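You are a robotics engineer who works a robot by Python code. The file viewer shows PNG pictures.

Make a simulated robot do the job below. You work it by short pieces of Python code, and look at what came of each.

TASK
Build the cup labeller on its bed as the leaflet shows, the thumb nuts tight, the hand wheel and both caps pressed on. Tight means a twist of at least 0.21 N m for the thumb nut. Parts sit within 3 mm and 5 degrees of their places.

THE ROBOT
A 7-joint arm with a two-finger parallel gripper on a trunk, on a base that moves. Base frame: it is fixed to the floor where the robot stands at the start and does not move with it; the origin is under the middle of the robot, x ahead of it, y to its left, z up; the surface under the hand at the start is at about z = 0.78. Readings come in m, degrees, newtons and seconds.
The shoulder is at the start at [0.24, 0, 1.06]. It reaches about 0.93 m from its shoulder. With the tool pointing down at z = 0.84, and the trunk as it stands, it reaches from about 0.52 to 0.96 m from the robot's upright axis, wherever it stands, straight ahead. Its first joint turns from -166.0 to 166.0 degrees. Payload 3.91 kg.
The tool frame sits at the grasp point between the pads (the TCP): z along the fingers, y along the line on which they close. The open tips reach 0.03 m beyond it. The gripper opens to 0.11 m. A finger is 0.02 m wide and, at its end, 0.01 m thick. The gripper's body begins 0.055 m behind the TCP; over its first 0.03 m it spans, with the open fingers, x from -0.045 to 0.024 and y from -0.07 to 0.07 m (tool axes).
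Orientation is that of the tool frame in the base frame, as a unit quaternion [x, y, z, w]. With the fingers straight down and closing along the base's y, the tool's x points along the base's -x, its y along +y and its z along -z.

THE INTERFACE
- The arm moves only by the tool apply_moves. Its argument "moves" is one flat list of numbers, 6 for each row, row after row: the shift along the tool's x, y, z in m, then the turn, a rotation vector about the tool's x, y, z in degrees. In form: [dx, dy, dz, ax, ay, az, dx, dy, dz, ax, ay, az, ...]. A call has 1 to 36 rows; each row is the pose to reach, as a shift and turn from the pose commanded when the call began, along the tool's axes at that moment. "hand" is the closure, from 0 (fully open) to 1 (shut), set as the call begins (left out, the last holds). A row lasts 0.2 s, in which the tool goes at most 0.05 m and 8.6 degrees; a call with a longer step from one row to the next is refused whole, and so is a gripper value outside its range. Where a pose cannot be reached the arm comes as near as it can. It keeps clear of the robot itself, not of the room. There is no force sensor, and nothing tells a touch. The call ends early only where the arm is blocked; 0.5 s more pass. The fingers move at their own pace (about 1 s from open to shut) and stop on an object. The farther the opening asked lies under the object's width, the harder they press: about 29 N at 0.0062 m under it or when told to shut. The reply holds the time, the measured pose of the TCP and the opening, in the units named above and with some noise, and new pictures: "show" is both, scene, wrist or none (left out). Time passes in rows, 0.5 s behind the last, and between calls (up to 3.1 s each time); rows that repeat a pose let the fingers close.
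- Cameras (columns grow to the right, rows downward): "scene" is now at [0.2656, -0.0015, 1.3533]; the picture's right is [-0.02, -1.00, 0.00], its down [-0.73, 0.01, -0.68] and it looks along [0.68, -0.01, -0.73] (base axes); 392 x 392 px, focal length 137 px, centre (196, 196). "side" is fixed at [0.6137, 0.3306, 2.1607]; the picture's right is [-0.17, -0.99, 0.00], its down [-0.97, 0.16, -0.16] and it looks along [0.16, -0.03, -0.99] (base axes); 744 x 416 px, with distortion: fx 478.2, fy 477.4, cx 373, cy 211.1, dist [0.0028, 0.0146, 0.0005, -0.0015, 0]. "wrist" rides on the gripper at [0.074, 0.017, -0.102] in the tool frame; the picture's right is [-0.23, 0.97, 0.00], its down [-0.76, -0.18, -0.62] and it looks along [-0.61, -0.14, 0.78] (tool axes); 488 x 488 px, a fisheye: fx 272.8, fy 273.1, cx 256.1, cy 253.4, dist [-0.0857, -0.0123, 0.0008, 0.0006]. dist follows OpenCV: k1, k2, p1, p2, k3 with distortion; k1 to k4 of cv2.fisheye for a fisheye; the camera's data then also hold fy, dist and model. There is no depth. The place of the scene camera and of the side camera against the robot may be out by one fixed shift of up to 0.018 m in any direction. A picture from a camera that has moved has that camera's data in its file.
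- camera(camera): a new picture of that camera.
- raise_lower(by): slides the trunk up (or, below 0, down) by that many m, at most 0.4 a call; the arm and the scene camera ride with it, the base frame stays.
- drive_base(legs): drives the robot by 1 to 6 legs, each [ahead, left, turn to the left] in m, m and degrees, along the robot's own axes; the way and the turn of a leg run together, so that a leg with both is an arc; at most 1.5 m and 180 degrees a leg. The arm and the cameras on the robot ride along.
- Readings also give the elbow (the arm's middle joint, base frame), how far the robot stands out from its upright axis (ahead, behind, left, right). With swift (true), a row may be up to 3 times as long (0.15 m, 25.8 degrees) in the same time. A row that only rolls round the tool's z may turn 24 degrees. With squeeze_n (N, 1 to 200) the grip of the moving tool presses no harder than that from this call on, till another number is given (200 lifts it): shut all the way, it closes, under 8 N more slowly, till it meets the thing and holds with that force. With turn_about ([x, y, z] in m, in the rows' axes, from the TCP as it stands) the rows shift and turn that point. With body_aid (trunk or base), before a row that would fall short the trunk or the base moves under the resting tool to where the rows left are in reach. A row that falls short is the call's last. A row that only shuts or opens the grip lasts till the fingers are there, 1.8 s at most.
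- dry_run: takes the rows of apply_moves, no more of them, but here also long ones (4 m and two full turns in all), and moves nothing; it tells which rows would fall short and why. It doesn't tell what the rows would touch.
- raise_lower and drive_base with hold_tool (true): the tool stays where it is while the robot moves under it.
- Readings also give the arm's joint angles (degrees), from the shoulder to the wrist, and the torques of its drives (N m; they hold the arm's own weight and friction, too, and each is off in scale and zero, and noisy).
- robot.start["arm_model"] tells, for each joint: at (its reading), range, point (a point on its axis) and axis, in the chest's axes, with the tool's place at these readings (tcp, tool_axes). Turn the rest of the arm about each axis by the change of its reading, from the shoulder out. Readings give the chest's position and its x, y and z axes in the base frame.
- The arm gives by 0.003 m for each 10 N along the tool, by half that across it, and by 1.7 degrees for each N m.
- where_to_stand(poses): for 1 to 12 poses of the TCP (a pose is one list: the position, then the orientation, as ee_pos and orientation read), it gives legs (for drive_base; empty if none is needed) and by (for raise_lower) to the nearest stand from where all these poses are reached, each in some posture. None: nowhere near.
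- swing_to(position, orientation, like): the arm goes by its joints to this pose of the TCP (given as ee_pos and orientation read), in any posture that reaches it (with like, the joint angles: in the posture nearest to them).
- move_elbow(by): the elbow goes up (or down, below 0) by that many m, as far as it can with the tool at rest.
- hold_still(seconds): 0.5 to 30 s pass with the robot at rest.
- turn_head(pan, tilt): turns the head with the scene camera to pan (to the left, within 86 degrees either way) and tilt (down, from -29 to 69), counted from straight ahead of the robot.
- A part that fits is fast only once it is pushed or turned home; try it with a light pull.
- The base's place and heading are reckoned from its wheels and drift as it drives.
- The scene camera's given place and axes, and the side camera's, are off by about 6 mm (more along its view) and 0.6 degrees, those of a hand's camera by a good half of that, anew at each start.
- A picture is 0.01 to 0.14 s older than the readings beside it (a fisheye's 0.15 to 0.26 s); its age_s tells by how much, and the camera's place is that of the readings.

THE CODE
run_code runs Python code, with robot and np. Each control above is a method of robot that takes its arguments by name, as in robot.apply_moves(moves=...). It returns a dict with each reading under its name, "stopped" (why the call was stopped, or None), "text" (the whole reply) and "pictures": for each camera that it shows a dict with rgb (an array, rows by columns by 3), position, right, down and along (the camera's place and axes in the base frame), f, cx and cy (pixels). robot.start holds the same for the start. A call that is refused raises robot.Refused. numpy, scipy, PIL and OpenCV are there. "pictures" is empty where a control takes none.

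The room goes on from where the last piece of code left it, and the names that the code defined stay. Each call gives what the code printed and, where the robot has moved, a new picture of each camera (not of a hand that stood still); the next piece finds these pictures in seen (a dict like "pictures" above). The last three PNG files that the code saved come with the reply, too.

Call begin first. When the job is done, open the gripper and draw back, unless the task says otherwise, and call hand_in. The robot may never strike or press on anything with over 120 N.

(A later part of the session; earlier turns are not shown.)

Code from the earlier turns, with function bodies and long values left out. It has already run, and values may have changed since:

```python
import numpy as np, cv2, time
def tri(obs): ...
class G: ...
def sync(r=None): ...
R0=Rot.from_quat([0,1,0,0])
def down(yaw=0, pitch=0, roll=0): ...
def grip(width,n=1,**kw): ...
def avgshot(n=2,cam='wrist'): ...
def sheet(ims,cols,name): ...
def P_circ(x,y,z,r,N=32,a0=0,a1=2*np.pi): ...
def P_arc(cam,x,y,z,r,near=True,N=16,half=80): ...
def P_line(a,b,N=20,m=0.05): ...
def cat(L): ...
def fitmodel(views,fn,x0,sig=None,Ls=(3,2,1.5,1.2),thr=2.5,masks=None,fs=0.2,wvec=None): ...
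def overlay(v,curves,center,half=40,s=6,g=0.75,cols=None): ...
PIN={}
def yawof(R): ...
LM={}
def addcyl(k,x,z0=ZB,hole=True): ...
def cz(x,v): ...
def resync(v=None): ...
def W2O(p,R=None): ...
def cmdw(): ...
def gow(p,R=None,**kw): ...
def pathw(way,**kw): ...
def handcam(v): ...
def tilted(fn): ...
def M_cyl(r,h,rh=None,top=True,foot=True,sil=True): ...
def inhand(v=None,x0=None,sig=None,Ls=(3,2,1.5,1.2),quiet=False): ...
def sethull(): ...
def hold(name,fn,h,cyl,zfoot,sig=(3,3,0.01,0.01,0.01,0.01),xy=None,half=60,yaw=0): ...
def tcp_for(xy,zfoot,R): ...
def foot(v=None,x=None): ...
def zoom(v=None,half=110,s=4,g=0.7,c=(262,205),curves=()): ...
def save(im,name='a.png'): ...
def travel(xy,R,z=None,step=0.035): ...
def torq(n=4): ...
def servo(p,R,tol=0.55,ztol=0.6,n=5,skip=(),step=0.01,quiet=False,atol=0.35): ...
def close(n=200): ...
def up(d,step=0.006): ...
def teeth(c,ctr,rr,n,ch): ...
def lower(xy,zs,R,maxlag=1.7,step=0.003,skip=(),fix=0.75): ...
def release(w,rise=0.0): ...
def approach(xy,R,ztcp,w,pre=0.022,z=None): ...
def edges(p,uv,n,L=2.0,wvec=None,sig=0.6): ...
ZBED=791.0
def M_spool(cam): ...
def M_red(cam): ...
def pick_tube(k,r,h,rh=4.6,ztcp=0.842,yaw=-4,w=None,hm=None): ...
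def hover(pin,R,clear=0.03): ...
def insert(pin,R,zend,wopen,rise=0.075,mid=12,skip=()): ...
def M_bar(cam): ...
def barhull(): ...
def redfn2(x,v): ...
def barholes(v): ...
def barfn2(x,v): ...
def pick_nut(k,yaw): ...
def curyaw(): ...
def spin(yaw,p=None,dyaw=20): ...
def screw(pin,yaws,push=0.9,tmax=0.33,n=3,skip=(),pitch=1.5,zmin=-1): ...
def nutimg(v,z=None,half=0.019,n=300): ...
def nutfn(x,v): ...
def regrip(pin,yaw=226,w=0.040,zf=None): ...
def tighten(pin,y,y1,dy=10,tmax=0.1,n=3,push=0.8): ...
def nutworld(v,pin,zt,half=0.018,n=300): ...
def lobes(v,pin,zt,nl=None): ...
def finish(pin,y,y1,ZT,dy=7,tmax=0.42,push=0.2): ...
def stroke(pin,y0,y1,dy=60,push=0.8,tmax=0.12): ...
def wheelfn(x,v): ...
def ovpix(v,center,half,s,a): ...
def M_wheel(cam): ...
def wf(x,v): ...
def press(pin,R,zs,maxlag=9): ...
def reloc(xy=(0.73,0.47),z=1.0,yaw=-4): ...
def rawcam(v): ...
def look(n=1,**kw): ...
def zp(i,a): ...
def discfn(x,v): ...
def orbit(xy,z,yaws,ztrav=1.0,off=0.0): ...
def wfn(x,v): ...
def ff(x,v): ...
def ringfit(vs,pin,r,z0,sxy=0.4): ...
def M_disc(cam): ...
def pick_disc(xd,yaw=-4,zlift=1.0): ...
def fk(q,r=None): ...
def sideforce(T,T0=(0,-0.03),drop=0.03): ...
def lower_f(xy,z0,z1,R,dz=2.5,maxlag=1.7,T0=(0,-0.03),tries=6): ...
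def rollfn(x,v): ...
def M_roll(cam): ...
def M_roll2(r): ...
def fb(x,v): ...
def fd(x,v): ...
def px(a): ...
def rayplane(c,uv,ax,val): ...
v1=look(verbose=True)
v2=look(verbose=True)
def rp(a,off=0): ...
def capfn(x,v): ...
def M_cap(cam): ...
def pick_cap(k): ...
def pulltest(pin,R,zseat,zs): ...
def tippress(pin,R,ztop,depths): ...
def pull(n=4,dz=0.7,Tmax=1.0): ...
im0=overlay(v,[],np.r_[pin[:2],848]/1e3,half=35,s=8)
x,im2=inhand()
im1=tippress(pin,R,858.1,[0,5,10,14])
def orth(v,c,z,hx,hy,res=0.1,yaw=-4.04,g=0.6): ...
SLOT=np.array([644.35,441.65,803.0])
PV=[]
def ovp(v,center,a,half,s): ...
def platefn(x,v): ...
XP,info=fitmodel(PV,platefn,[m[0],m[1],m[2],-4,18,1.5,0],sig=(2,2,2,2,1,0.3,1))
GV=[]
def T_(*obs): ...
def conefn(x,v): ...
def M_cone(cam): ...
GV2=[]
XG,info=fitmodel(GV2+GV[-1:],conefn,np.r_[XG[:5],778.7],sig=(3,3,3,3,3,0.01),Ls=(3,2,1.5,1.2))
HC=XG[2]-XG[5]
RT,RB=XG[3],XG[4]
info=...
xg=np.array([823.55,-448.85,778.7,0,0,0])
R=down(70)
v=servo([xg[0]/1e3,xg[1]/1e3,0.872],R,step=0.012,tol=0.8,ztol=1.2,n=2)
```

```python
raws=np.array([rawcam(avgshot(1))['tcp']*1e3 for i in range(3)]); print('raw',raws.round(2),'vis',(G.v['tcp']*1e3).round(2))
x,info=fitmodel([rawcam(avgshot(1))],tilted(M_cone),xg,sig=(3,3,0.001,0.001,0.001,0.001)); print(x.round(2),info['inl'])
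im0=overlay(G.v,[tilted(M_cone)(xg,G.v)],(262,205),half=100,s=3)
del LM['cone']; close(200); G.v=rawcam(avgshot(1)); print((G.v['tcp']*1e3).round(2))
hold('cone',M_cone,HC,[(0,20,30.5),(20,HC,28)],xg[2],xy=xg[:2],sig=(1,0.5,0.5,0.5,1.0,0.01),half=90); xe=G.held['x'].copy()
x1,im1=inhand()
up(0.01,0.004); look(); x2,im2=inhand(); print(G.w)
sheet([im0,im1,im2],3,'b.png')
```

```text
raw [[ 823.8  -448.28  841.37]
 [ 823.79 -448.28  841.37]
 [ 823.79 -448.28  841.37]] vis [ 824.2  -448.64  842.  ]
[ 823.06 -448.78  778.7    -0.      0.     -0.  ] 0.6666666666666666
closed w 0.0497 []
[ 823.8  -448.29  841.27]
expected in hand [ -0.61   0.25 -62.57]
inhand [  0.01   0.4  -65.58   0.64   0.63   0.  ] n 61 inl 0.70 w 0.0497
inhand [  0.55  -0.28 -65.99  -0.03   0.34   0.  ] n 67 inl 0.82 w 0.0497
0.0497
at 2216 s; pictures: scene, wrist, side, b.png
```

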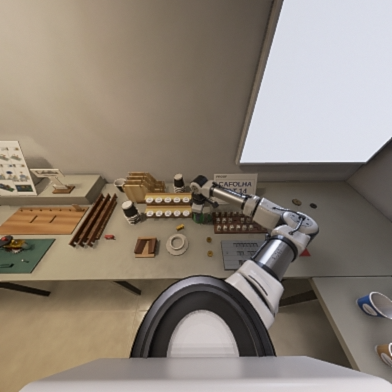

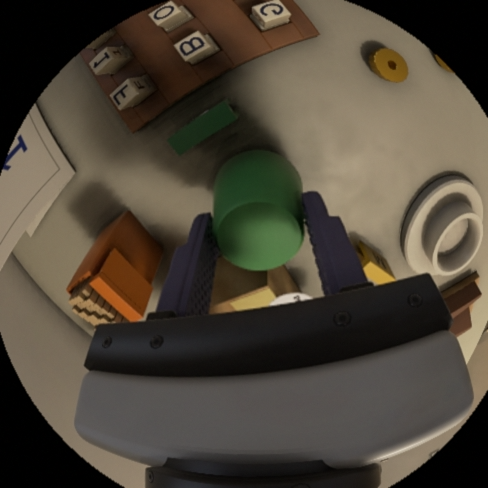

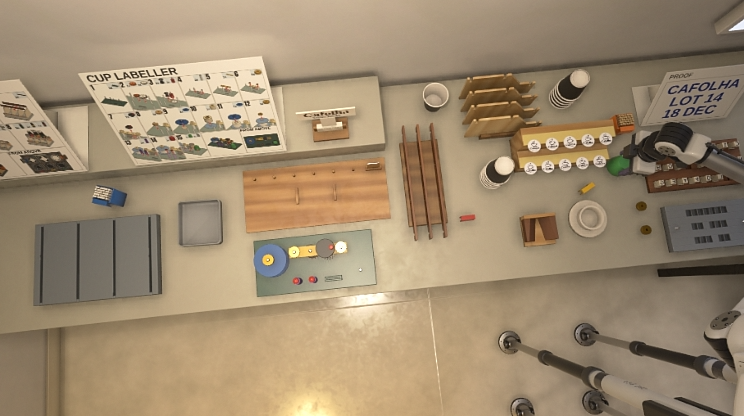

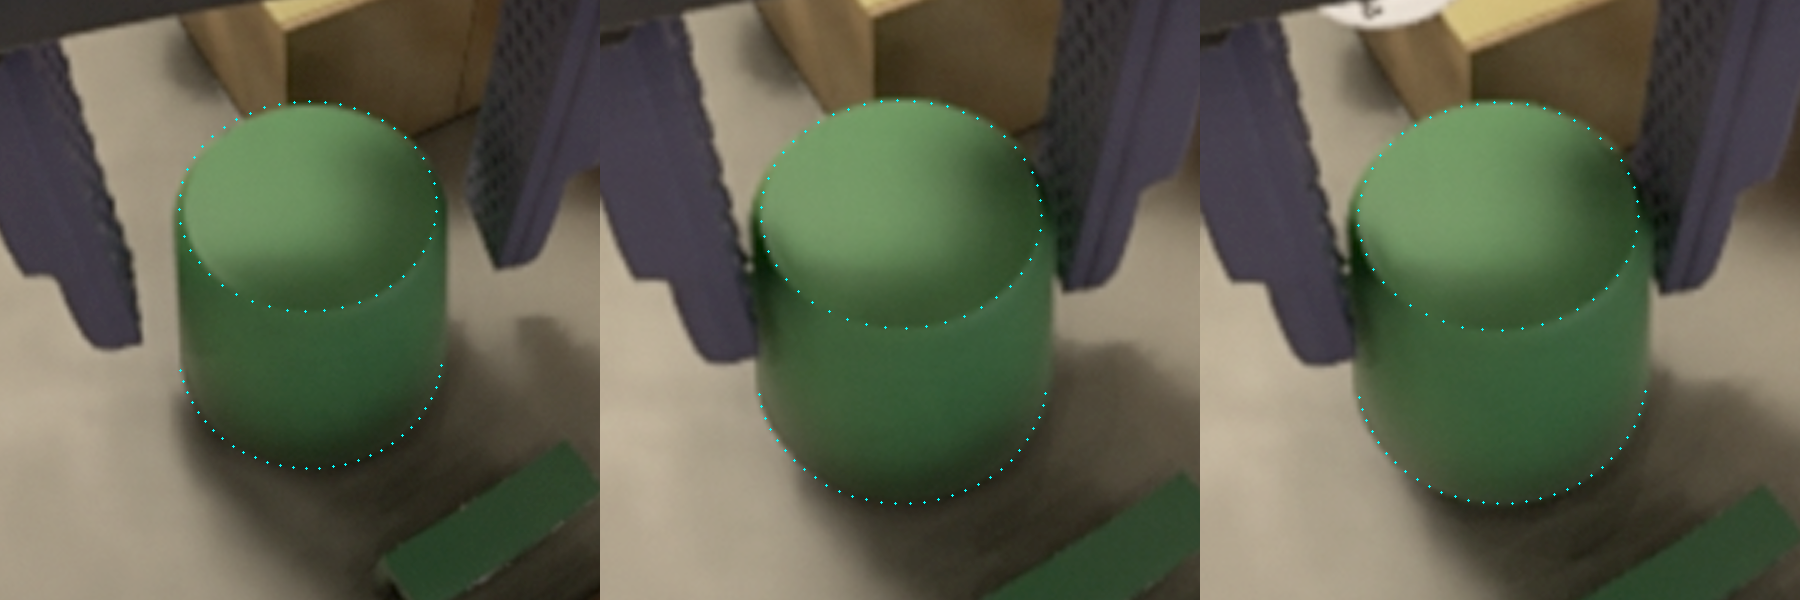

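```python
xref=x2.copy(); imref=im2
up(0.03,0.008); up(1.06-cmdw()[0][2],0.02); spin(70,[0.71,-0.43,1.06]); look(); print(inhand()[0]-xref)
r=robot.drive_base(legs=[[-0.09,0.80,0]]); print(r['stopped'],r['robot x, y, heading']); sync(r)
q=reloc(xy=(0.76,0.42),z=1.02,yaw=70)
x3,im3=inhand(); print(x3-xref,G.q)
sheet([imref,im3,zoom(half=200,s=1.5)],3,'b.png')
```

```text
inhand [  0.34  -0.43 -65.62  -0.17   0.37   0.  ] n 69 inl 0.81 w 0.0497
[-0.2124 -0.1561  0.3712 -0.1418  0.0307 -0.    ]
None [0.1018, 0.4562, -6.5]
loc [ 754.9   433.17 1021.56] corr [-5.68 13.85  0.06 -0.   -0.01  0.85] n 227 / 256 inl 0.89 sd [0.29 0.32 0.27]
odometry yaw off 1.82 shift at tool [-2.9 24.1  0.1]
inhand [  0.14  -0.14 -65.26   0.06   0.34  -0.  ] n 67 inl 0.76 w 0.0497
[-0.4122  0.1346  0.7273  0.0915 -0.0044 -0.    ] [ 55.9  93.3 -83.  119.6  96.5 -94.5 -11.5]
at 2230 s; pictures: scene, wrist, side, b.png
```

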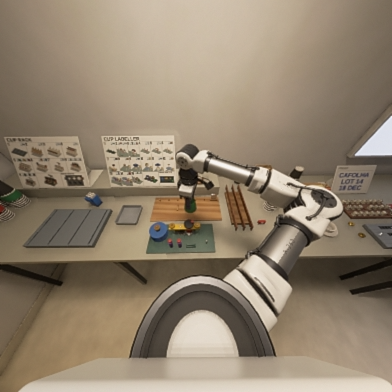

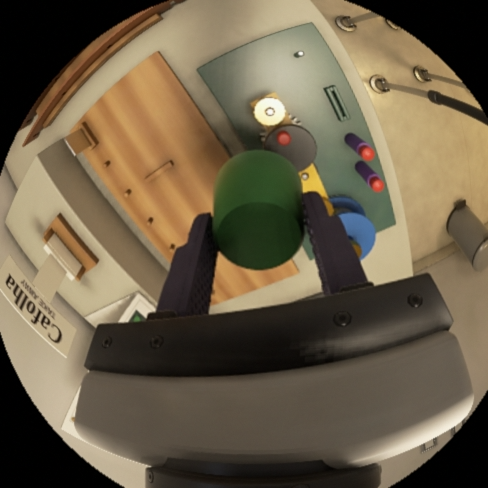

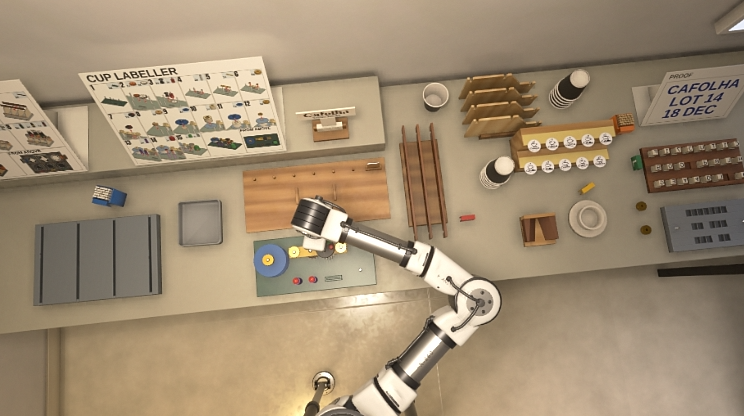

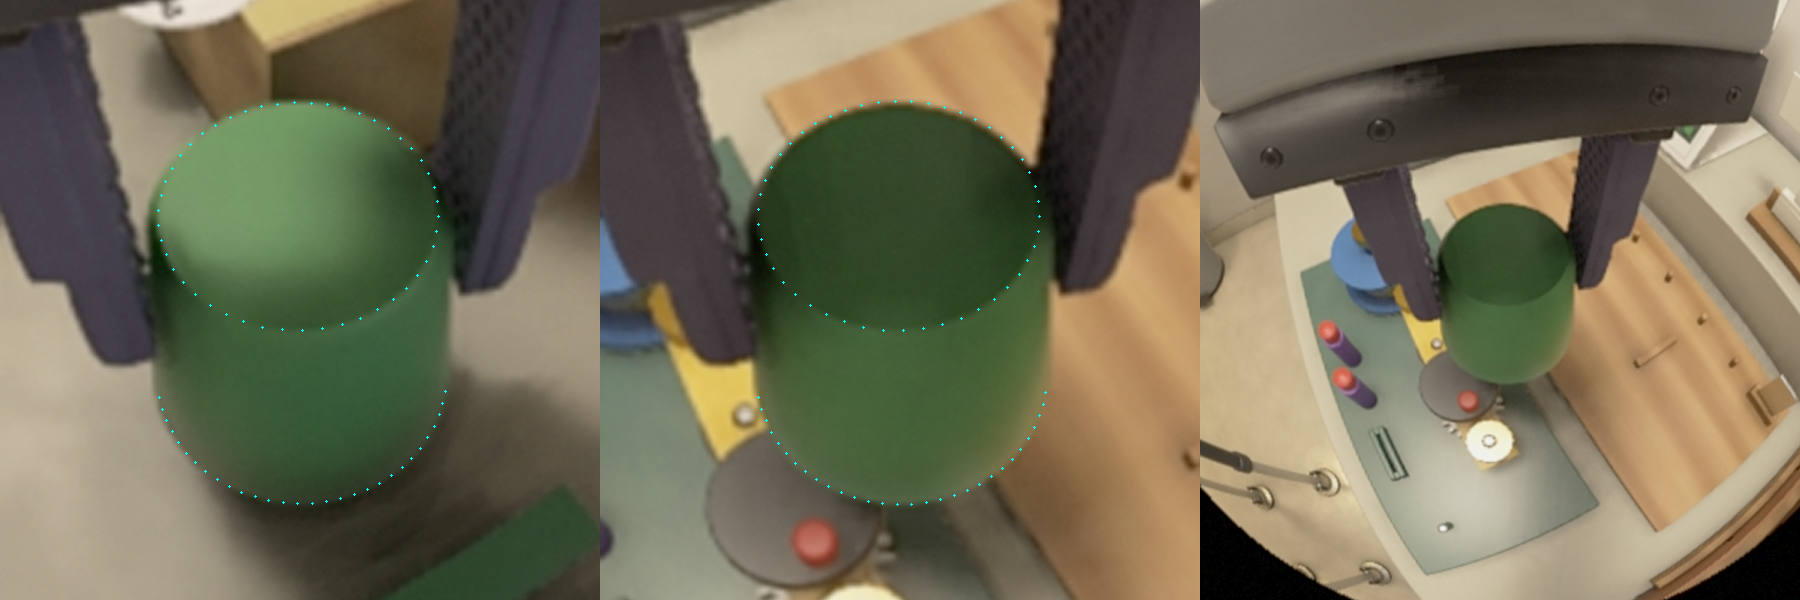

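```python
G.held['x']=np.array([-0.35,0,-63.2,0,0,0.]); sethull()
pin=PIN['cone']; R=down(-4); print(pin)
spin(-4,[pin[0]/1e3,pin[1]/1e3,1.0]); look(verbose=True); resync()
servo(tcp_for(pin[:2],pin[2]+25,R),R,step=0.015,tol=1,ztol=1); x,im0=inhand()
servo(tcp_for(pin[:2],pin[2]+5,R),R,step=0.006); T=torq(4); print(T,G.q)
ims=[im0]
for z in (821,819,817,815,813):
    t=tcp_for(pin[:2],z,R); gow(t,R,step=0.002); v=look(); e=(v['tcp']-t)*1e3; T2=torq(2); x,im=inhand(quiet=True)
    print('cmd',z,'foot',foot().round(2),'lag',e.round(2),'F',sideforce(T2,tuple(T[4:6]),0.06).round(1),'dT3 %.2f'%(T2[2]-T[2]),'inhand',x[:5].round(2),'inl %.2f'%v['fit']['inl'],G.w)
    if e[2]>1.7: break
sheet([im0,im,zoom(half=200,s=1.5)],3,'b.png')
```

```text
[653.8105 362.7587 818.9487   3.9579   2.1724]
loc [652.57 363.13 999.82] corr [-0.21  0.72 -0.39 -0.02 -0.01  0.02] n 191 / 215 inl 0.77 sd [0.28 0.32 0.38]
servo it 1 err [-0.53  0.06  0.06] ang [ 0.18 -0.1   0.02] inl 0.87 n 104 sd [0.21 0.4  0.33]
inhand [  0.22  -0.14 -65.24   0.07   0.18  -0.  ] n 67 inl 0.78 w 0.0497
servo it 2 err [ 0.37 -0.21 -0.26] ang [ 0.26 -0.01  0.08] inl 0.83 n 111 sd [0.19 0.36 0.28]
[ 0.2675 11.9375  7.575   1.1575  0.0075 -0.0225 -0.09  ] [  76.8   87.8 -101.8  136.1   79.9  -83.2   59.3]
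cmd 821 foot [653.94 361.62 821.36] lag [ 0.04 -1.44  0.36] F [-0.2  0.2] dT3 0.38 inhand [  0.34  -0.3  -65.63  -0.06   0.42] inl 0.84 0.0497
cmd 819 foot [654.35 361.77 819.47] lag [ 0.5  -1.22  0.47] F [-0.6  0.2] dT3 0.54 inhand [ -0.31  -0.18 -65.52   0.21   1.39] inl 0.80 0.0497
cmd 817 foot [654.47 362.35 817.09] lag [ 0.88 -0.79  0.09] F [-2.5  0.4] dT3 0.77 inhand [ -0.28  -0.22 -65.76   0.18   1.7 ] inl 0.86 0.0497
cmd 815 foot [654.46 362.33 814.77] lag [ 0.68 -0.68 -0.24] F [-0.6  0.3] dT3 0.37 inhand [ -0.32  -0.29 -65.66   0.09   1.61] inl 0.85 0.0497
cmd 813 foot [654.38 362.37 812.29] lag [ 0.62 -0.65 -0.71] F [-0.5  0. ] dT3 0.40 inhand [ -0.36  -0.26 -65.61   0.14   1.58] inl 0.90 0.0497
at 2253 s; pictures: scene, wrist, side, b.png
```

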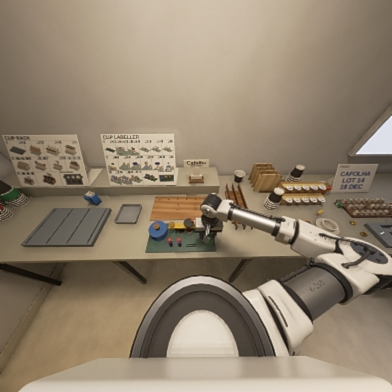

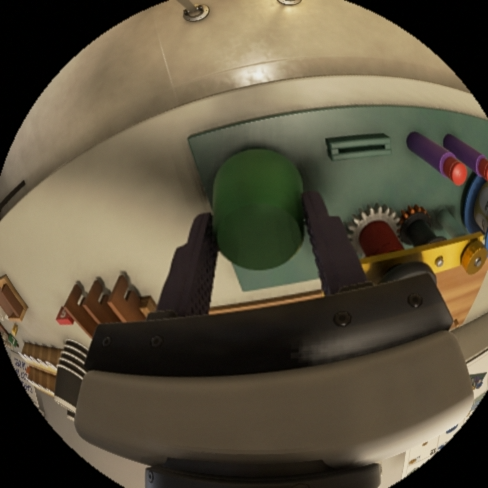

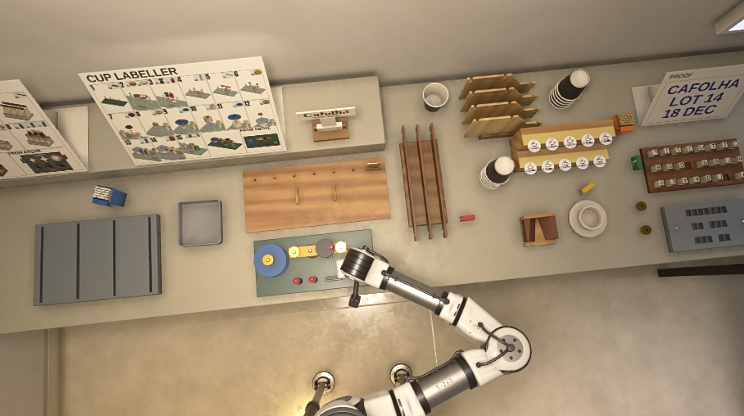

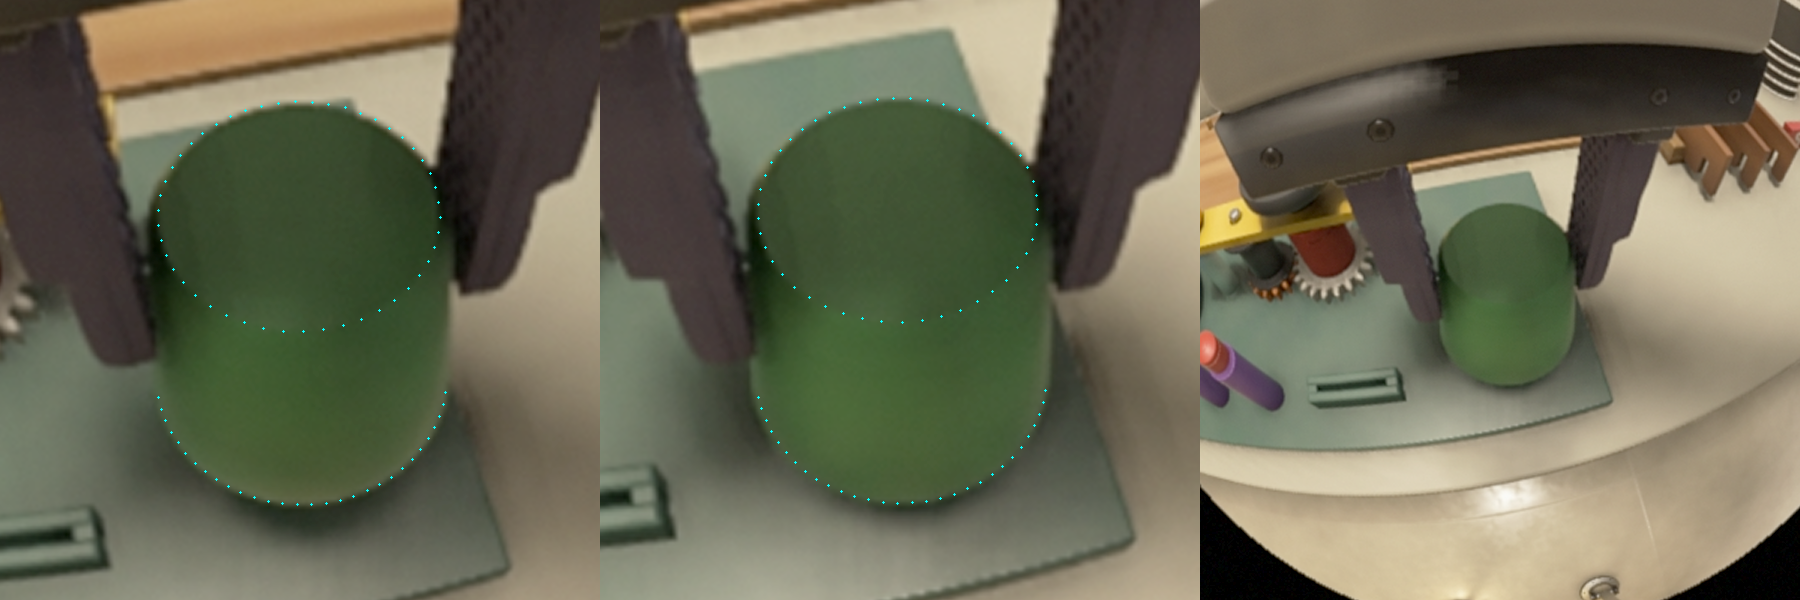

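```python
G.held['x'][2]=-65.0; sethull()
ok,xy=lower_f(pin[:2]+[-1.0,0.6],809,ZBED+0.3,R,dz=3,T0=tuple(T[4:6])); print(ok,foot(),torq(3).round(2))
x,im=inhand()
sheet([im,zoom(half=200,s=1.5)],2,'b.png')
```

```text
z 809.0 aim [652.81 363.36] err [ 1.07 -0.77 -0.83] F [ 0.1 -0.4] inl 0.83
z 806.0 aim [652.81 363.36] err [ 1.11 -0.53 -0.96] F [ 0.  -0.1] inl 0.89
z 803.0 aim [652.81 363.36] err [ 1.28 -1.1  -1.45] F [ 0. -0.] inl 0.89
z 800.0 aim [652.81 363.36] err [ 1.2  -1.   -0.65] F [ 0.1 -0.1] inl 0.80
z 797.0 aim [652.81 363.36] err [ 1.62 -1.1  -1.56] F [-2.5 -0. ] inl 0.75
z 797.0 aim [652.31 363.35] err [ 1.83 -0.78 -0.71] F [-0.3 -0. ] inl 0.86
z 794.0 aim [652.31 363.35] err [ 1.79 -0.86 -0.53] F [-0.3  0.1] inl 0.85
z 791.3 aim [652.31 363.35] err [ 1.8  -0.93 -0.51] F [-0.1 -0.1] inl 0.79
True [654.1236 362.724  790.7956] [ 0.48 11.93  7.73  1.98 -0.09  0.01 -0.04]
inhand [ -0.61   0.25 -65.43   0.56   1.71  -0.  ] n 67 inl 0.87 w 0.0497
at 2270 s; pictures: scene, wrist, side, b.png
```

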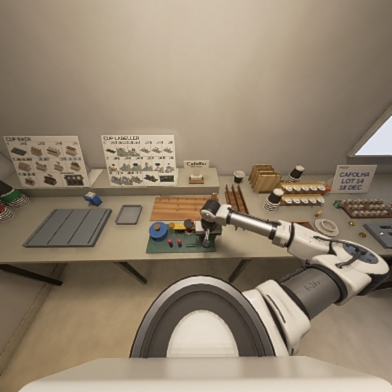

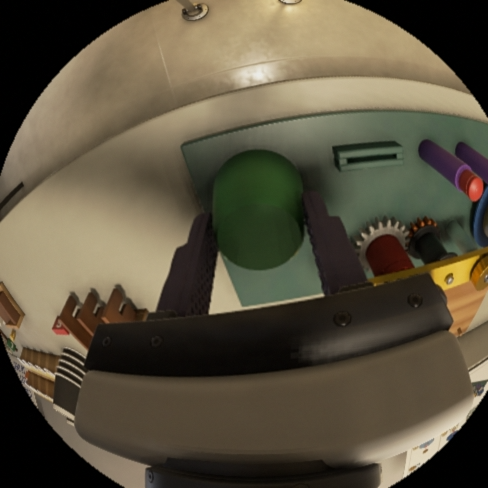

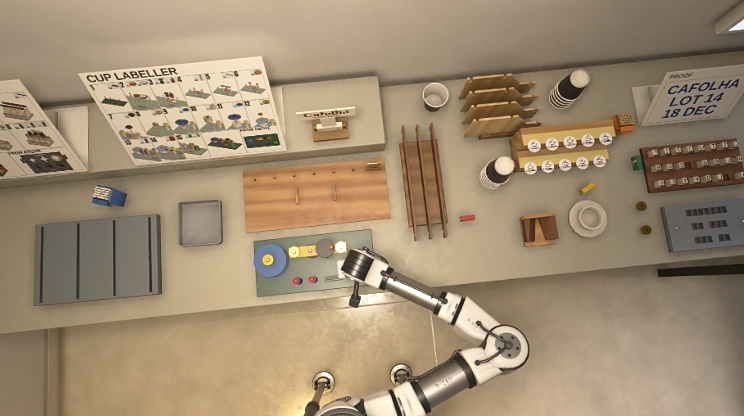

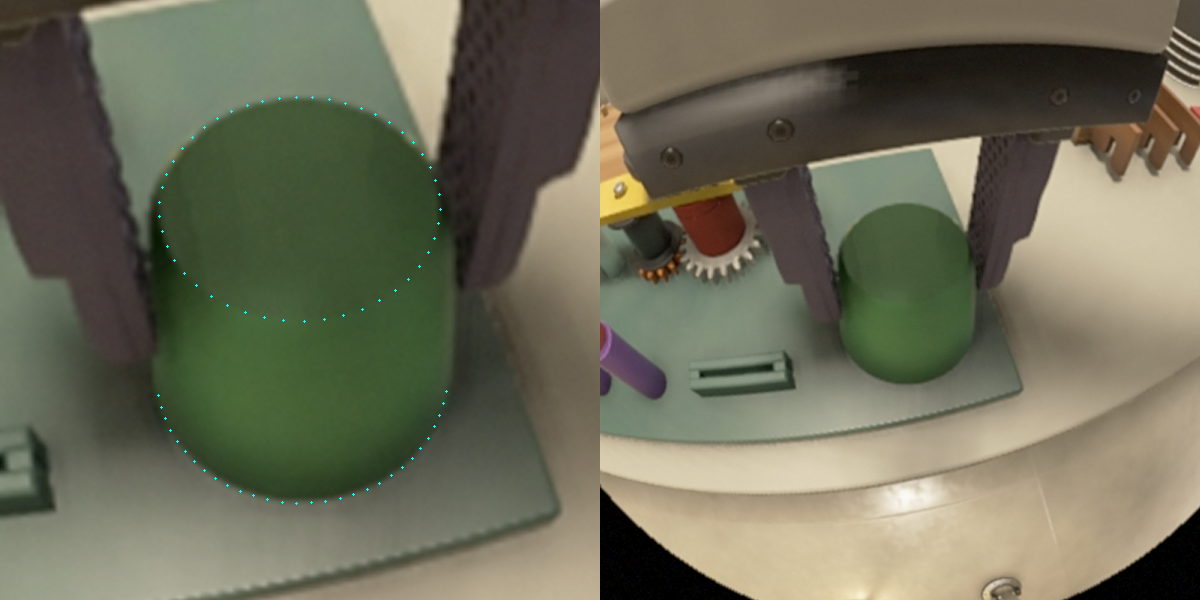

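```python
for i in range(4):
    up(-0.0012,0.002); v=look(); T2=torq(3); print('foot',foot().round(2),'dT',(T2-T).round(2))
    if T2[2]-T[2]<-0.7: break
release(0.066); del LM['pin_cone']; look(verbose=True); resync(); up(0.03,0.008); up(0.06,0.015)
LM['cone']=dict(fn=lambda v:P_circ(0.6538,0.3628,0.84,0.001,3),cyl=[(0.6538,0.3628,0.791,0.815,0.031),(0.6538,0.3628,0.815,0.848,0.027)])
CVV=[look(verbose=True)]
for y in (-70,60,130):
    spin(y,[0.655,0.365,0.945]); CVV.append(look(verbose=True))
x,info=fitmodel(CVV,tilted(M_cone),[pin[0],pin[1],791,0,0,0],sig=(2,2,3,1,1,0.01)); print(x.round(2),info['inl']); XCO=x.copy()
sheet([overlay(v,[tilted(M_cone)(x,v)],np.r_[pin[:2],820]/1e3,half=75,s=4) for v in CVV],2,'b.png')
```

```text
foot [654.16 362.66 790.34] dT [ 0.06 -0.68 -0.43  0.47 -0.04 -0.    0.02]
foot [653.61 362.83 789.9 ] dT [ 0.46 -0.49 -1.82  0.33  0.14 -0.16  0.08]
loc [653.57 362.96 853.21] corr [ 0.25  0.32 -0.15  0.02  0.01 -0.01] n 83 / 87 inl 0.76 sd [0.14 0.2  0.28]
loc [654.45 364.31 943.48] corr [ 0.23  0.75  0.21 -0.01  0.    0.04] n 188 / 198 inl 0.85 sd [0.21 0.26 0.28]
loc [655.26 364.01 944.27] corr [ 1.11  0.65 -0.03  0.02  0.04  0.02] n 127 / 135 inl 0.84 sd [0.2  0.39 0.29]
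loc [655.88 364.62 945.02] corr [ 0.18  0.78 -0.18  0.01  0.    0.02] n 104 / 108 inl 0.95 sd [0.24 0.24 0.35]
loc [655.97 364.28 944.77] corr [ 0.56  0.21  0.36  0.01 -0.    0.07] n 180 / 192 inl 0.94 sd [0.23 0.24 0.28]
[653.33 363.05 791.61   0.     0.14   0.  ] 0.6870503597122302
at 2290 s; pictures: scene, wrist, side, b.png
```

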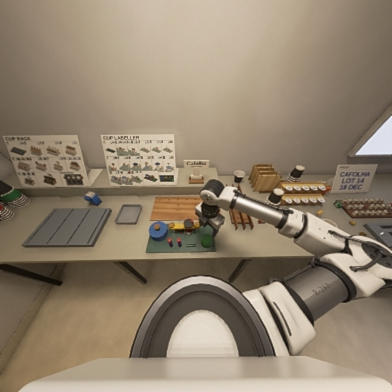

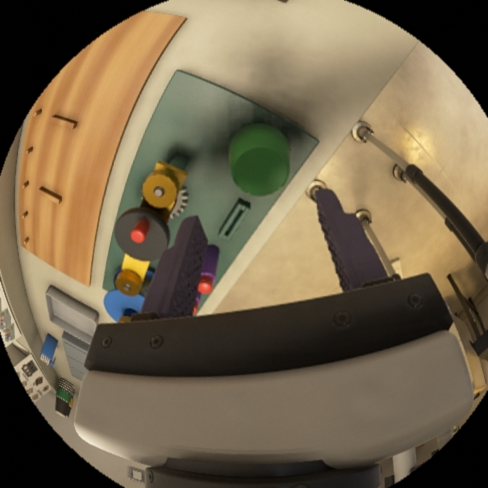

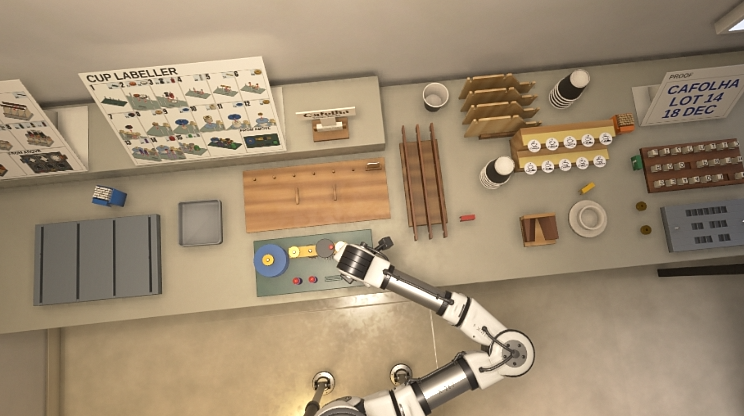

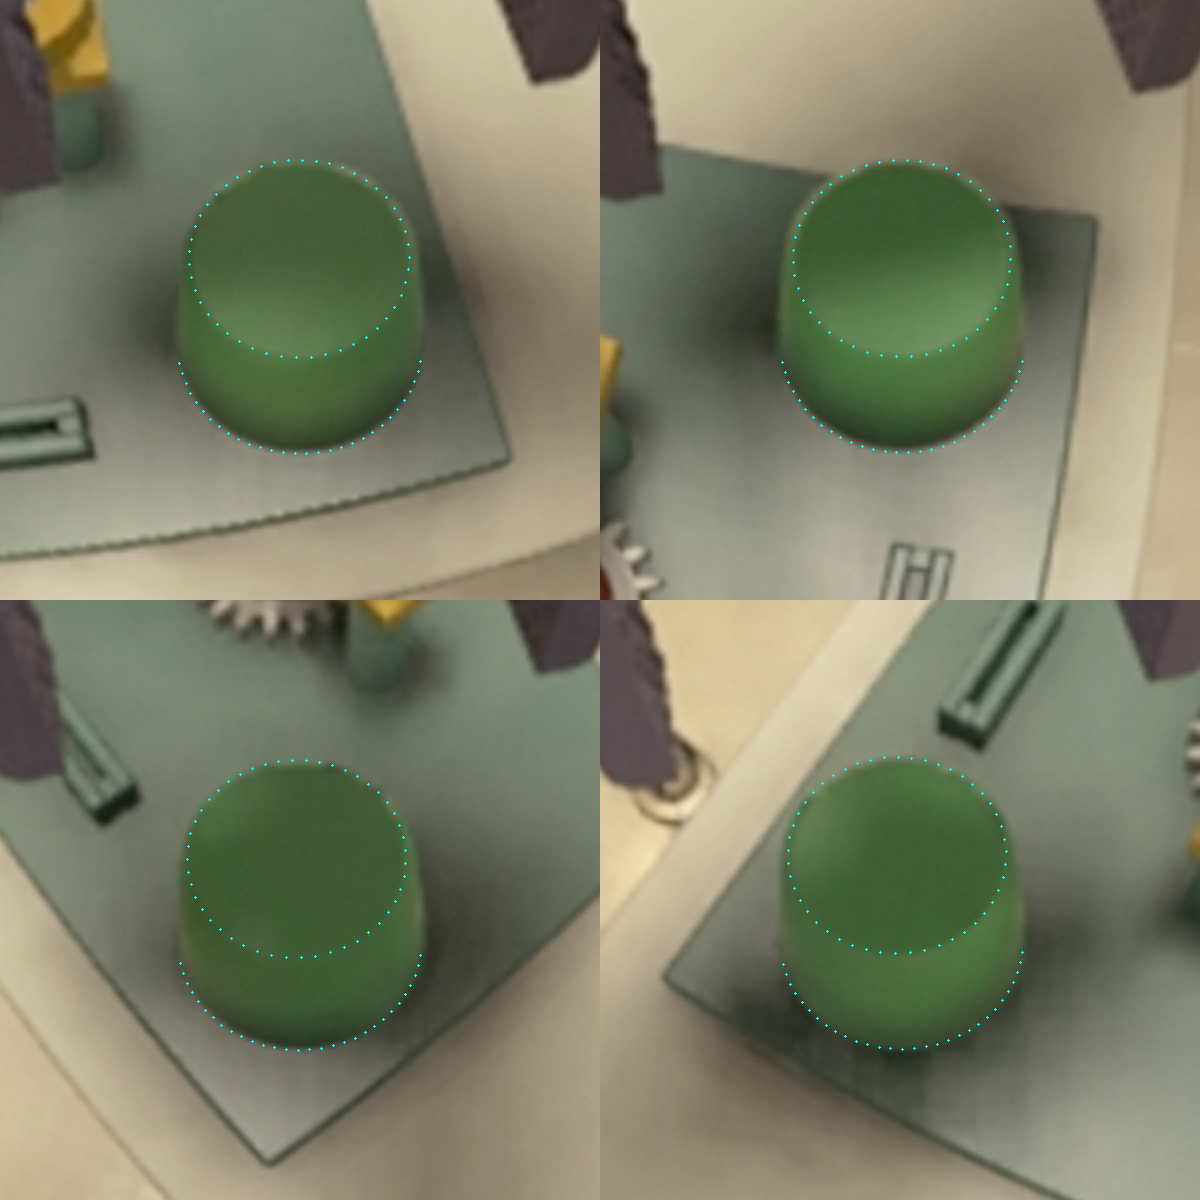

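```python
print('sign base',tri([(v1,rp((770,334))),(v2,rp((1817,352),976))]))
up(0.97-cmdw()[0][2],0.015); spin(86,[0.80,0.30,0.97]); look(verbose=True); resync(); grip(0.03)
PV2=[]
for y,c,z in ((86,(0.90,0.275),0.93),(-4,(0.92,0.275),0.905),(-60,(0.93,0.275),0.90),(40,(0.935,0.275),0.90),(86,(0.935,0.275),0.90)):
    spin(y,[c[0],c[1],z]); PV2.append(look(verbose=True))
XP2,info=fitmodel(PV2,platefn,XP,sig=(2,2,2,2,1,0.3,1)); print(XP2.round(2),info['inl'])
XP3,info=fitmodel(PV+PV2,platefn,XP,sig=(2,2,2,2,1,0.3,1)); print(XP3.round(2),info['inl'])
sheet([zoom(v,half=244,s=600/488,c=(244,244)) for v in (PV2[0],PV2[1],PV2[-1])]+[overlay(v,[platefn(XP3,v)],(0.9435,0.2746,0.82),half=50,s=6) for v in (PV2[1],PV2[2],PV2[-1])],3,'b.png')
```

```text
sign base (array([1.0297, 0.31  , 0.8529]), [0.0005907240710705748, 0.0005907240710706228])
loc [800.68 300.59 968.03] corr [-0.68  0.87 -0.16  0.01 -0.01 -0.01] n 154 / 170 inl 0.92 sd [0.27 0.26 0.34]
loc [899.54 271.8  930.63] corr [-1.06  0.49 -0.55  0.    0.01 -0.04] n 126 / 140 inl 0.66 sd [0.27 0.27 0.39]
loc [919.96 272.77 905.75] corr [ 0.13  0.62 -0.89 -0.01 -0.    0.02] n 71 / 76 inl 0.82 sd [0.27 0.25 0.41]
loc [930.01 272.59 904.08] corr [0.14 0.26 0.81 0.01 0.   0.  ] n 67 / 79 inl 0.88 sd [0.24 0.29 0.32]
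loc [934.34 271.08 901.63] corr [ 0.03 -1.58  0.37 -0.01  0.    0.03] n 86 / 108 inl 0.77 sd [0.26 0.19 0.4 ]
loc [934.92 272.36 901.71] corr [ 0.29  0.29  0.69  0.01 -0.01  0.02] n 86 / 112 inl 0.74 sd [0.24 0.21 0.33]
[943.52 274.8  842.59  -3.97  18.43   1.09   0.8 ] 0.6775956284153005
[943.52 274.68 842.57  -4.25  18.23   1.15   0.77] 0.5962343096234309
at 2309 s; pictures: scene, wrist, side, b.png
```

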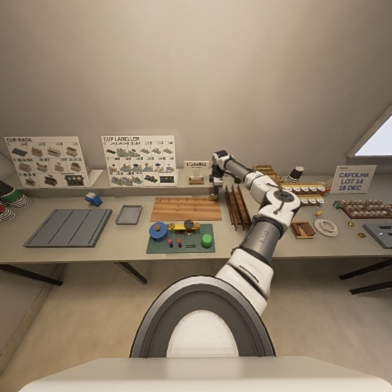

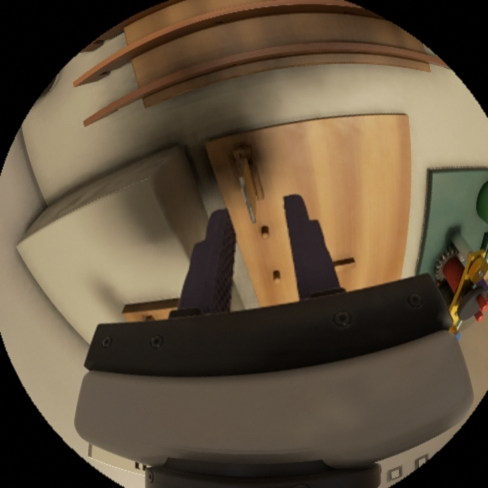

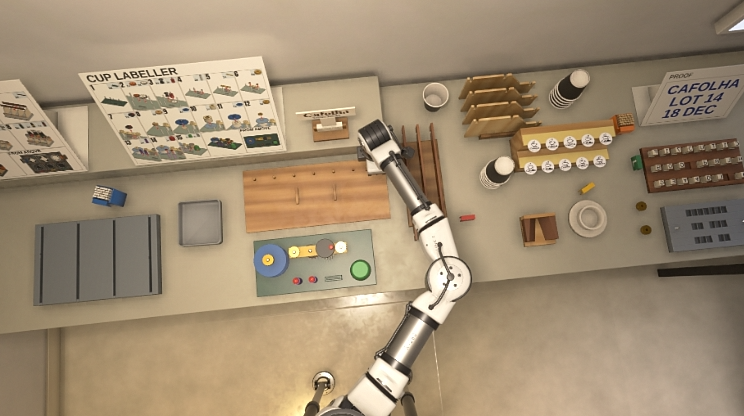

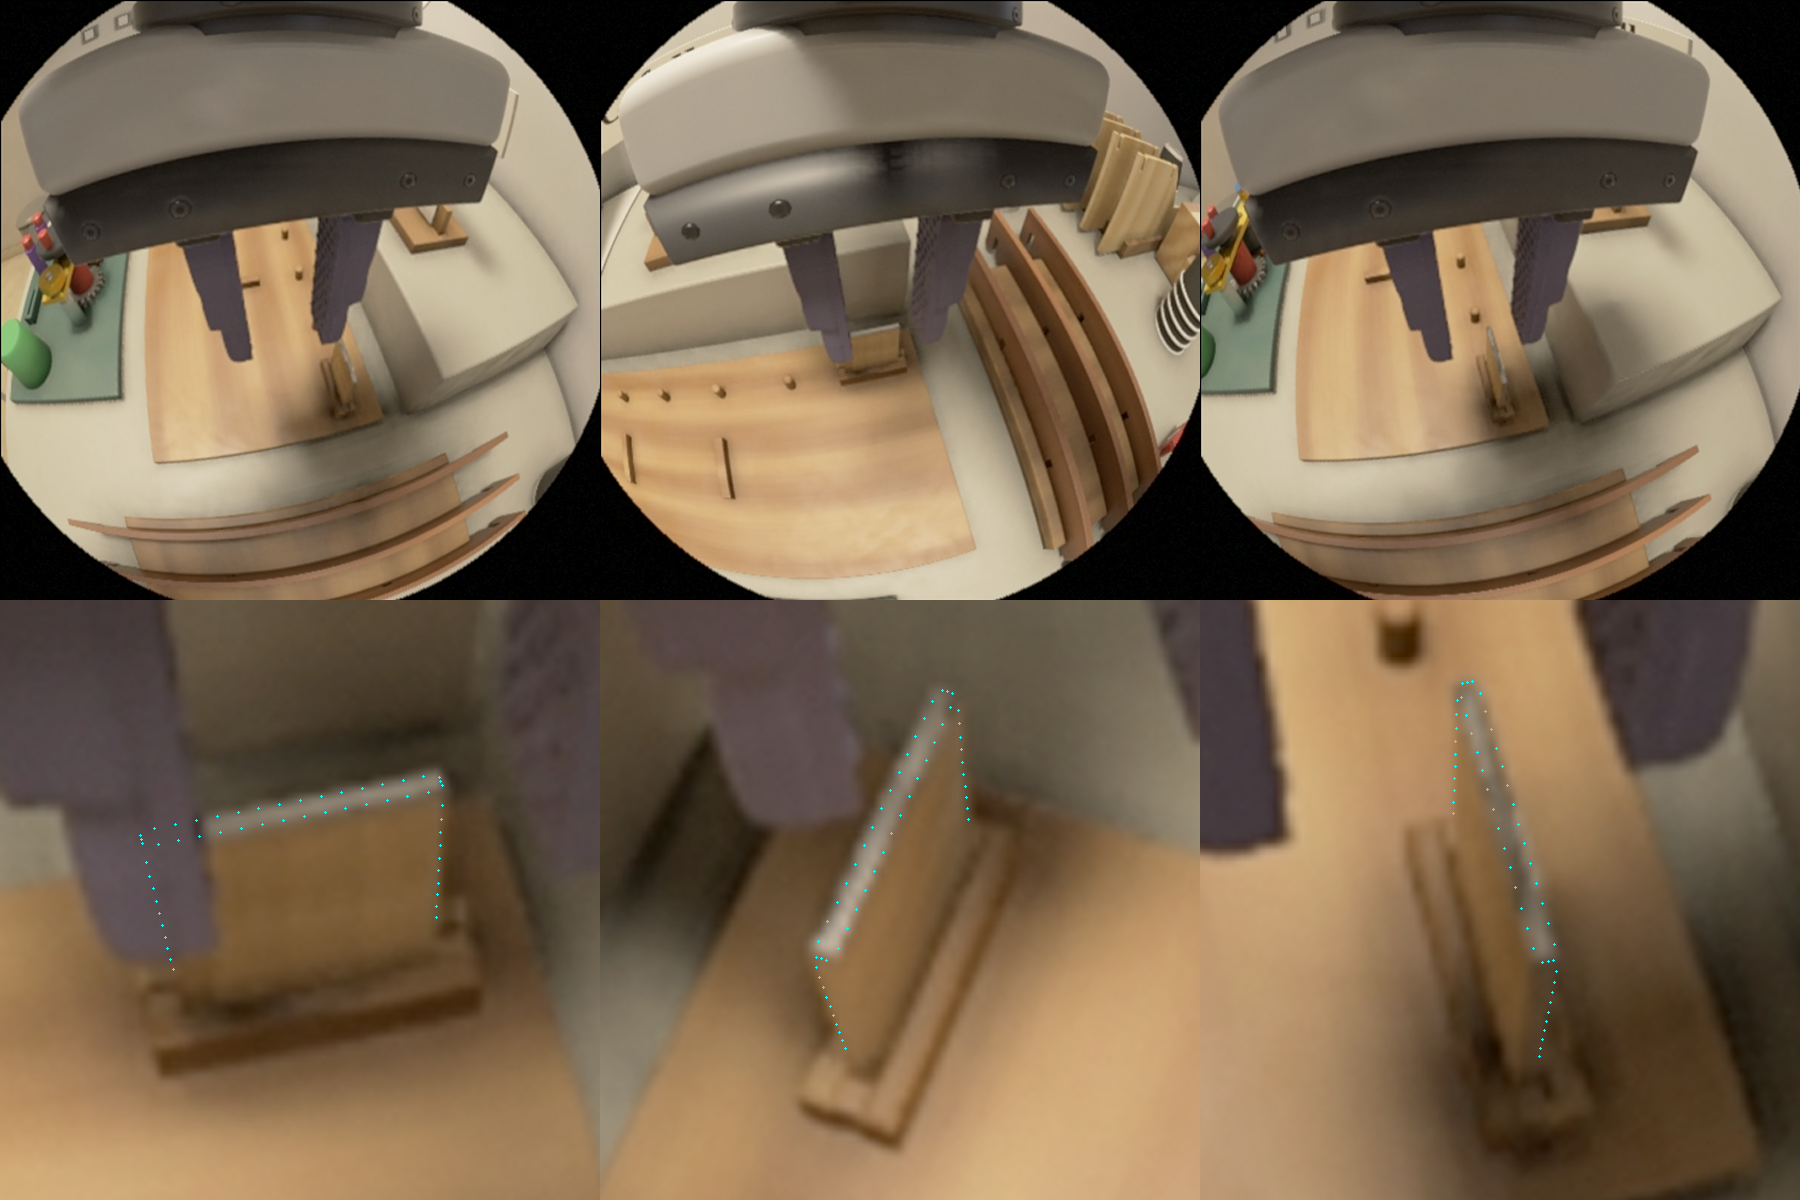

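```python
XPl=XP3.copy(); XPl[3]=-4.15; XPl[6]=0.4
R=down(85.85); grip(0.016)
LM['plate']=dict(fn=lambda v:platefn(XPl,v))
c=XPl[:2]/1e3
servo([c[0],c[1],0.885],R,step=0.008,tol=0.7,ztol=1)
v=servo([c[0],c[1],0.850],R,step=0.006,tol=0.45); print(v['fit']['x'].round(2),G.r['joint torques'])
im0=overlay(v,[platefn(XPl,v)],(0.9435,0.2746,0.82),half=60,s=5)
vs=[look() for i in range(2)]; print([(q['tcp']*1e3).round(2) for q in vs])
close(200); look(verbose=True); del LM['plate']
HP=55.2
def M_plate(cam):
    # part frame = hand frame: length along x, thickness along y
    hl,ht=0.0181,0.00122; h=HP/1e3; P_=lambda a,b,c:np.array([a,b,c])
    L=[P_line(P_(-hl,s*ht,h),P_(hl,s*ht,h),14) for s in (-1,1)]
    for s in (-1,1):
        L.append(P_line(P_(s*hl,-ht,h),P_(s*hl,ht,h),4,0.25))
        L.append(P_line(P_(-hl,s*ht,0.002),P_(-hl,s*ht,h-0.002),12))
    L.append(P_line(P_(-hl,-ht,0),P_(-hl,ht,0),4,0.25))
    return cat(L)
hold('plate',M_plate,HP,[(0,HP,8)],XPl[2]-HP,xy=XPl[:2],sig=(1,0.3,0.1,0.3,0.6,0.5),half=60); xe=G.held['x'].copy()
x1,im1=inhand()
up(0.015,0.003); look(); print(G.r['joint torques']); up(0.06,0.015); look(verbose=True); x2,im2=inhand()
sheet([im0,im1,im2],3,'b.png')
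```

```text
servo it 1 err [-0.1  -0.56 -0.63] ang [-0.28 -0.1  -0.15] inl 0.69 n 106 sd [0.14 0.19 0.32]
WARNING large correction [ 0.2 -2.6  0.  -0.  -0.   0. ]
servo it 5 err [ 0.54  2.43 -0.04] ang [ 0.4  -0.15 -0.2 ] inl 0.74 n 98 sd [0.1  0.16 0.25]
[ 0.34 -0.15 -0.82 -0.01 -0.   -0.  ] [0.34, 19.68, 7.76, 0.54, -0.02, -0.04, -0.08]
[array([944.02, 277.04, 849.98]), array([944.02, 277.06, 850.01])]
closed w 0.0018 []
loc [942.64 275.14 849.76] corr [-0.68 -2.27  0.08 -0.02 -0.01  0.02] n 59 / 80 inl 0.81 sd [0.19 0.18 0.37]
expected in hand [ -0.74  -0.76 -62.39]
inhand [ -0.81  -0.75 -62.39   0.02  -0.04  -0.01] n 15 inl 0.60 w 0.0018
[0.41, 19.98, 8.57, 0.48, -0.01, 0.07, -0.04]
loc [942.89 274.3  926.48] corr [-0.1  -1.16  1.41 -0.    0.02  0.  ] n 88 / 121 inl 0.65 sd [0.34 0.26 0.53]
inhand [ -2.61  -0.48 -62.39  -0.14   0.07  -0.04] n 18 inl 0.89 w 0.0018
at 2326 s; pictures: scene, wrist, side, b.png
```

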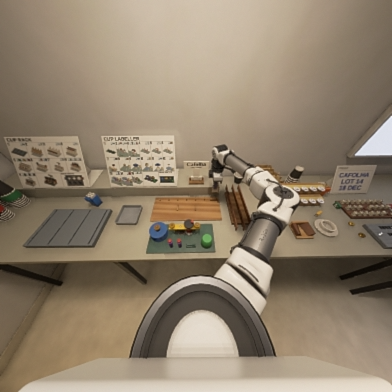

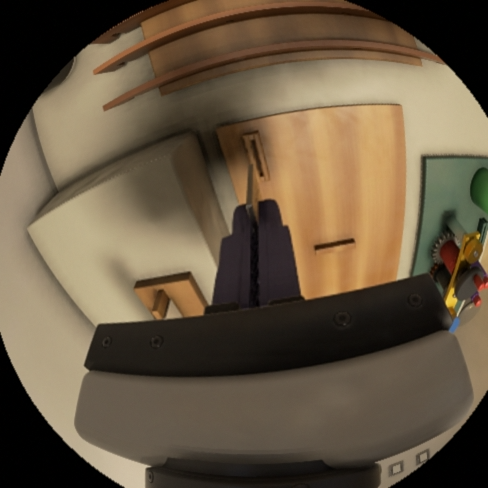

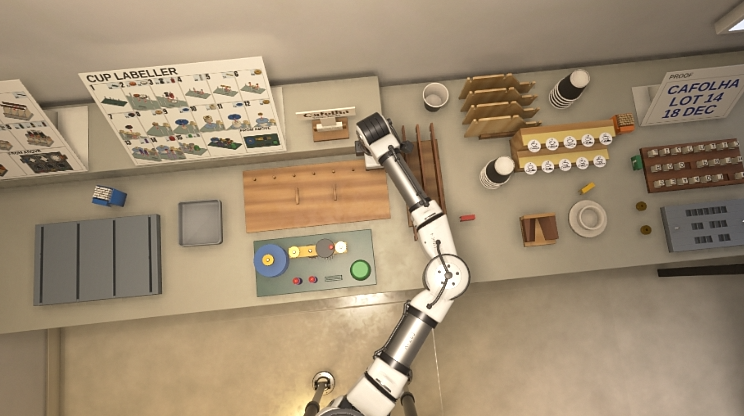

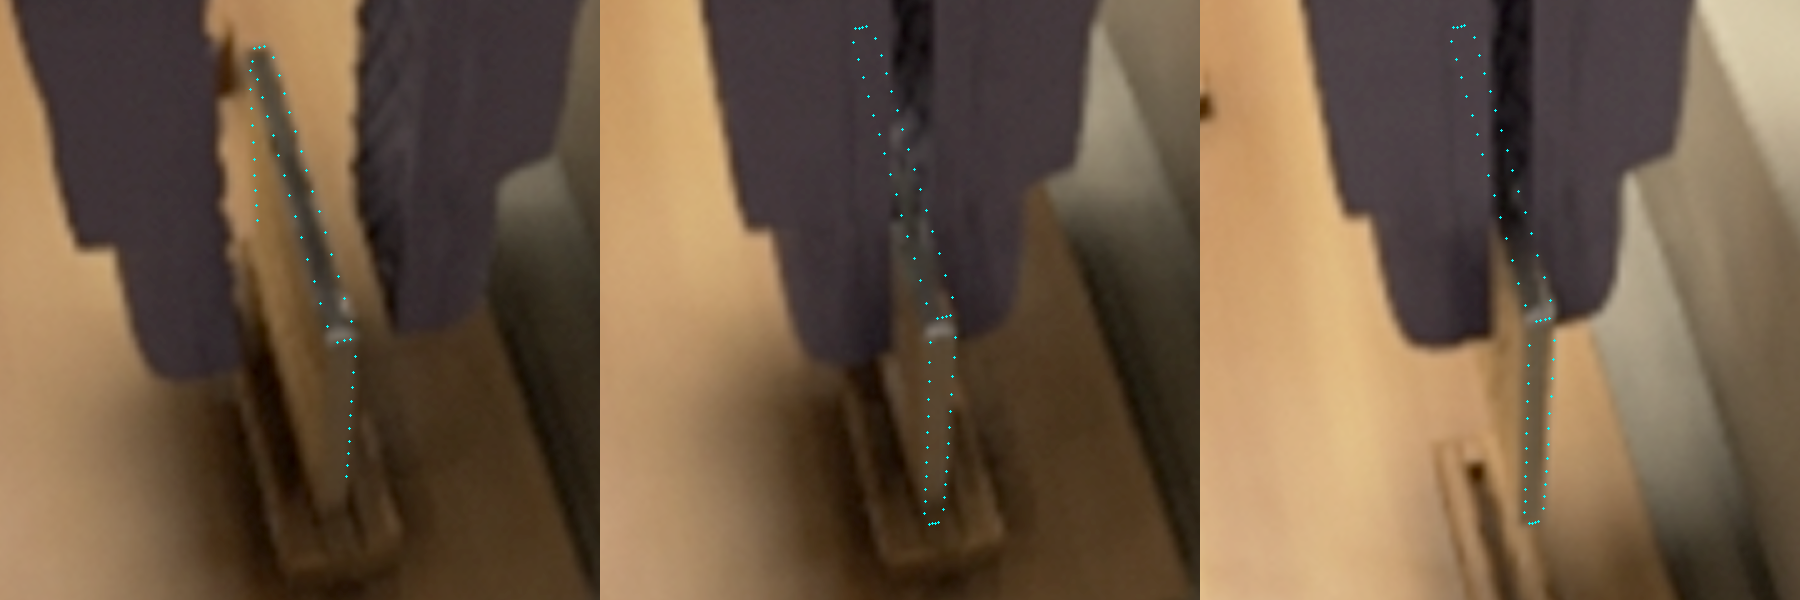

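```python
G.held['x']=np.array([-2.5,0,-62.6,0,0,0.]); G.held['sig']=np.array([1,0.4,0.1,0.3,0.8,0.5])
def platehull():
    x=G.held['x']; pts=np.array([[a,b,c] for a in (-19,19) for b in (-2,2) for c in (0,HP)])+x[:3]
    G.held['hull']=[R0.inv().apply(pts/1e3)]
platehull()
a=np.radians(-4.04); ex=np.array([np.cos(a),np.sin(a),0]); ey=np.array([-np.sin(a),np.cos(a),0])
LM['cone']=dict(fn=lambda v:cat([P_arc(v['position'],XCO[0]/1e3,XCO[1]/1e3,(XCO[2]+HC)/1e3,RT/1e3,False,16,70)]),cyl=LM['cone']['cyl'])
R=down(85.96)
up(0.985-cmdw()[0][2],0.02); spin(85.96,[0.80,0.36,0.985]); IV=[look(verbose=True)]; resync()
t=tcp_for(SLOT[:2],803,R); spin(85.96,[t[0],t[1],0.985]); IV.append(look(verbose=True)); resync()
servo(tcp_for(SLOT[:2],863,R),R,step=0.015,tol=1,ztol=1); IV.append(G.v)
servo(tcp_for(SLOT[:2],825,R),R,step=0.010,tol=0.7,ztol=1); IV.append(G.v); print(G.q)
hc=[handcam(v) for v in IV]
for c in hc: c['mask']=None
def bigz(c,x): return overlay(c,[tilted(M_plate)(x,c)],np.array([x[0]-18,0,x[2]+22])/1e3,half=30,s=13)
sheet([bigz(c,G.held['x']) for c in hc],2,'b.png')
```

```text
loc [799.31 360.78 984.51] corr [-1.12  0.93  0.48  0.    0.    0.02] n 237 / 244 inl 0.82 sd [0.26 0.26 0.27]
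loc [646.05 445.75 986.23] corr [ 1.4   0.76 -0.16  0.01  0.02  0.05] n 197 / 199 inl 0.94 sd [0.24 0.3  0.31]
servo it 0 err [ 0.57 -0.99  0.81] ang [0.17 0.14 0.15] inl 0.86 n 169 sd [0.17 0.23 0.28]
servo it 1 err [ 0.12 -0.37 -0.14] ang [0.18 0.11 0.12] inl 0.78 n 132 sd [0.14 0.2  0.25]
[  63.5   89.3 -104.5  139.1   78.6  -81.   -14.2]
at 2336 s; pictures: scene, wrist, side, b.png
```

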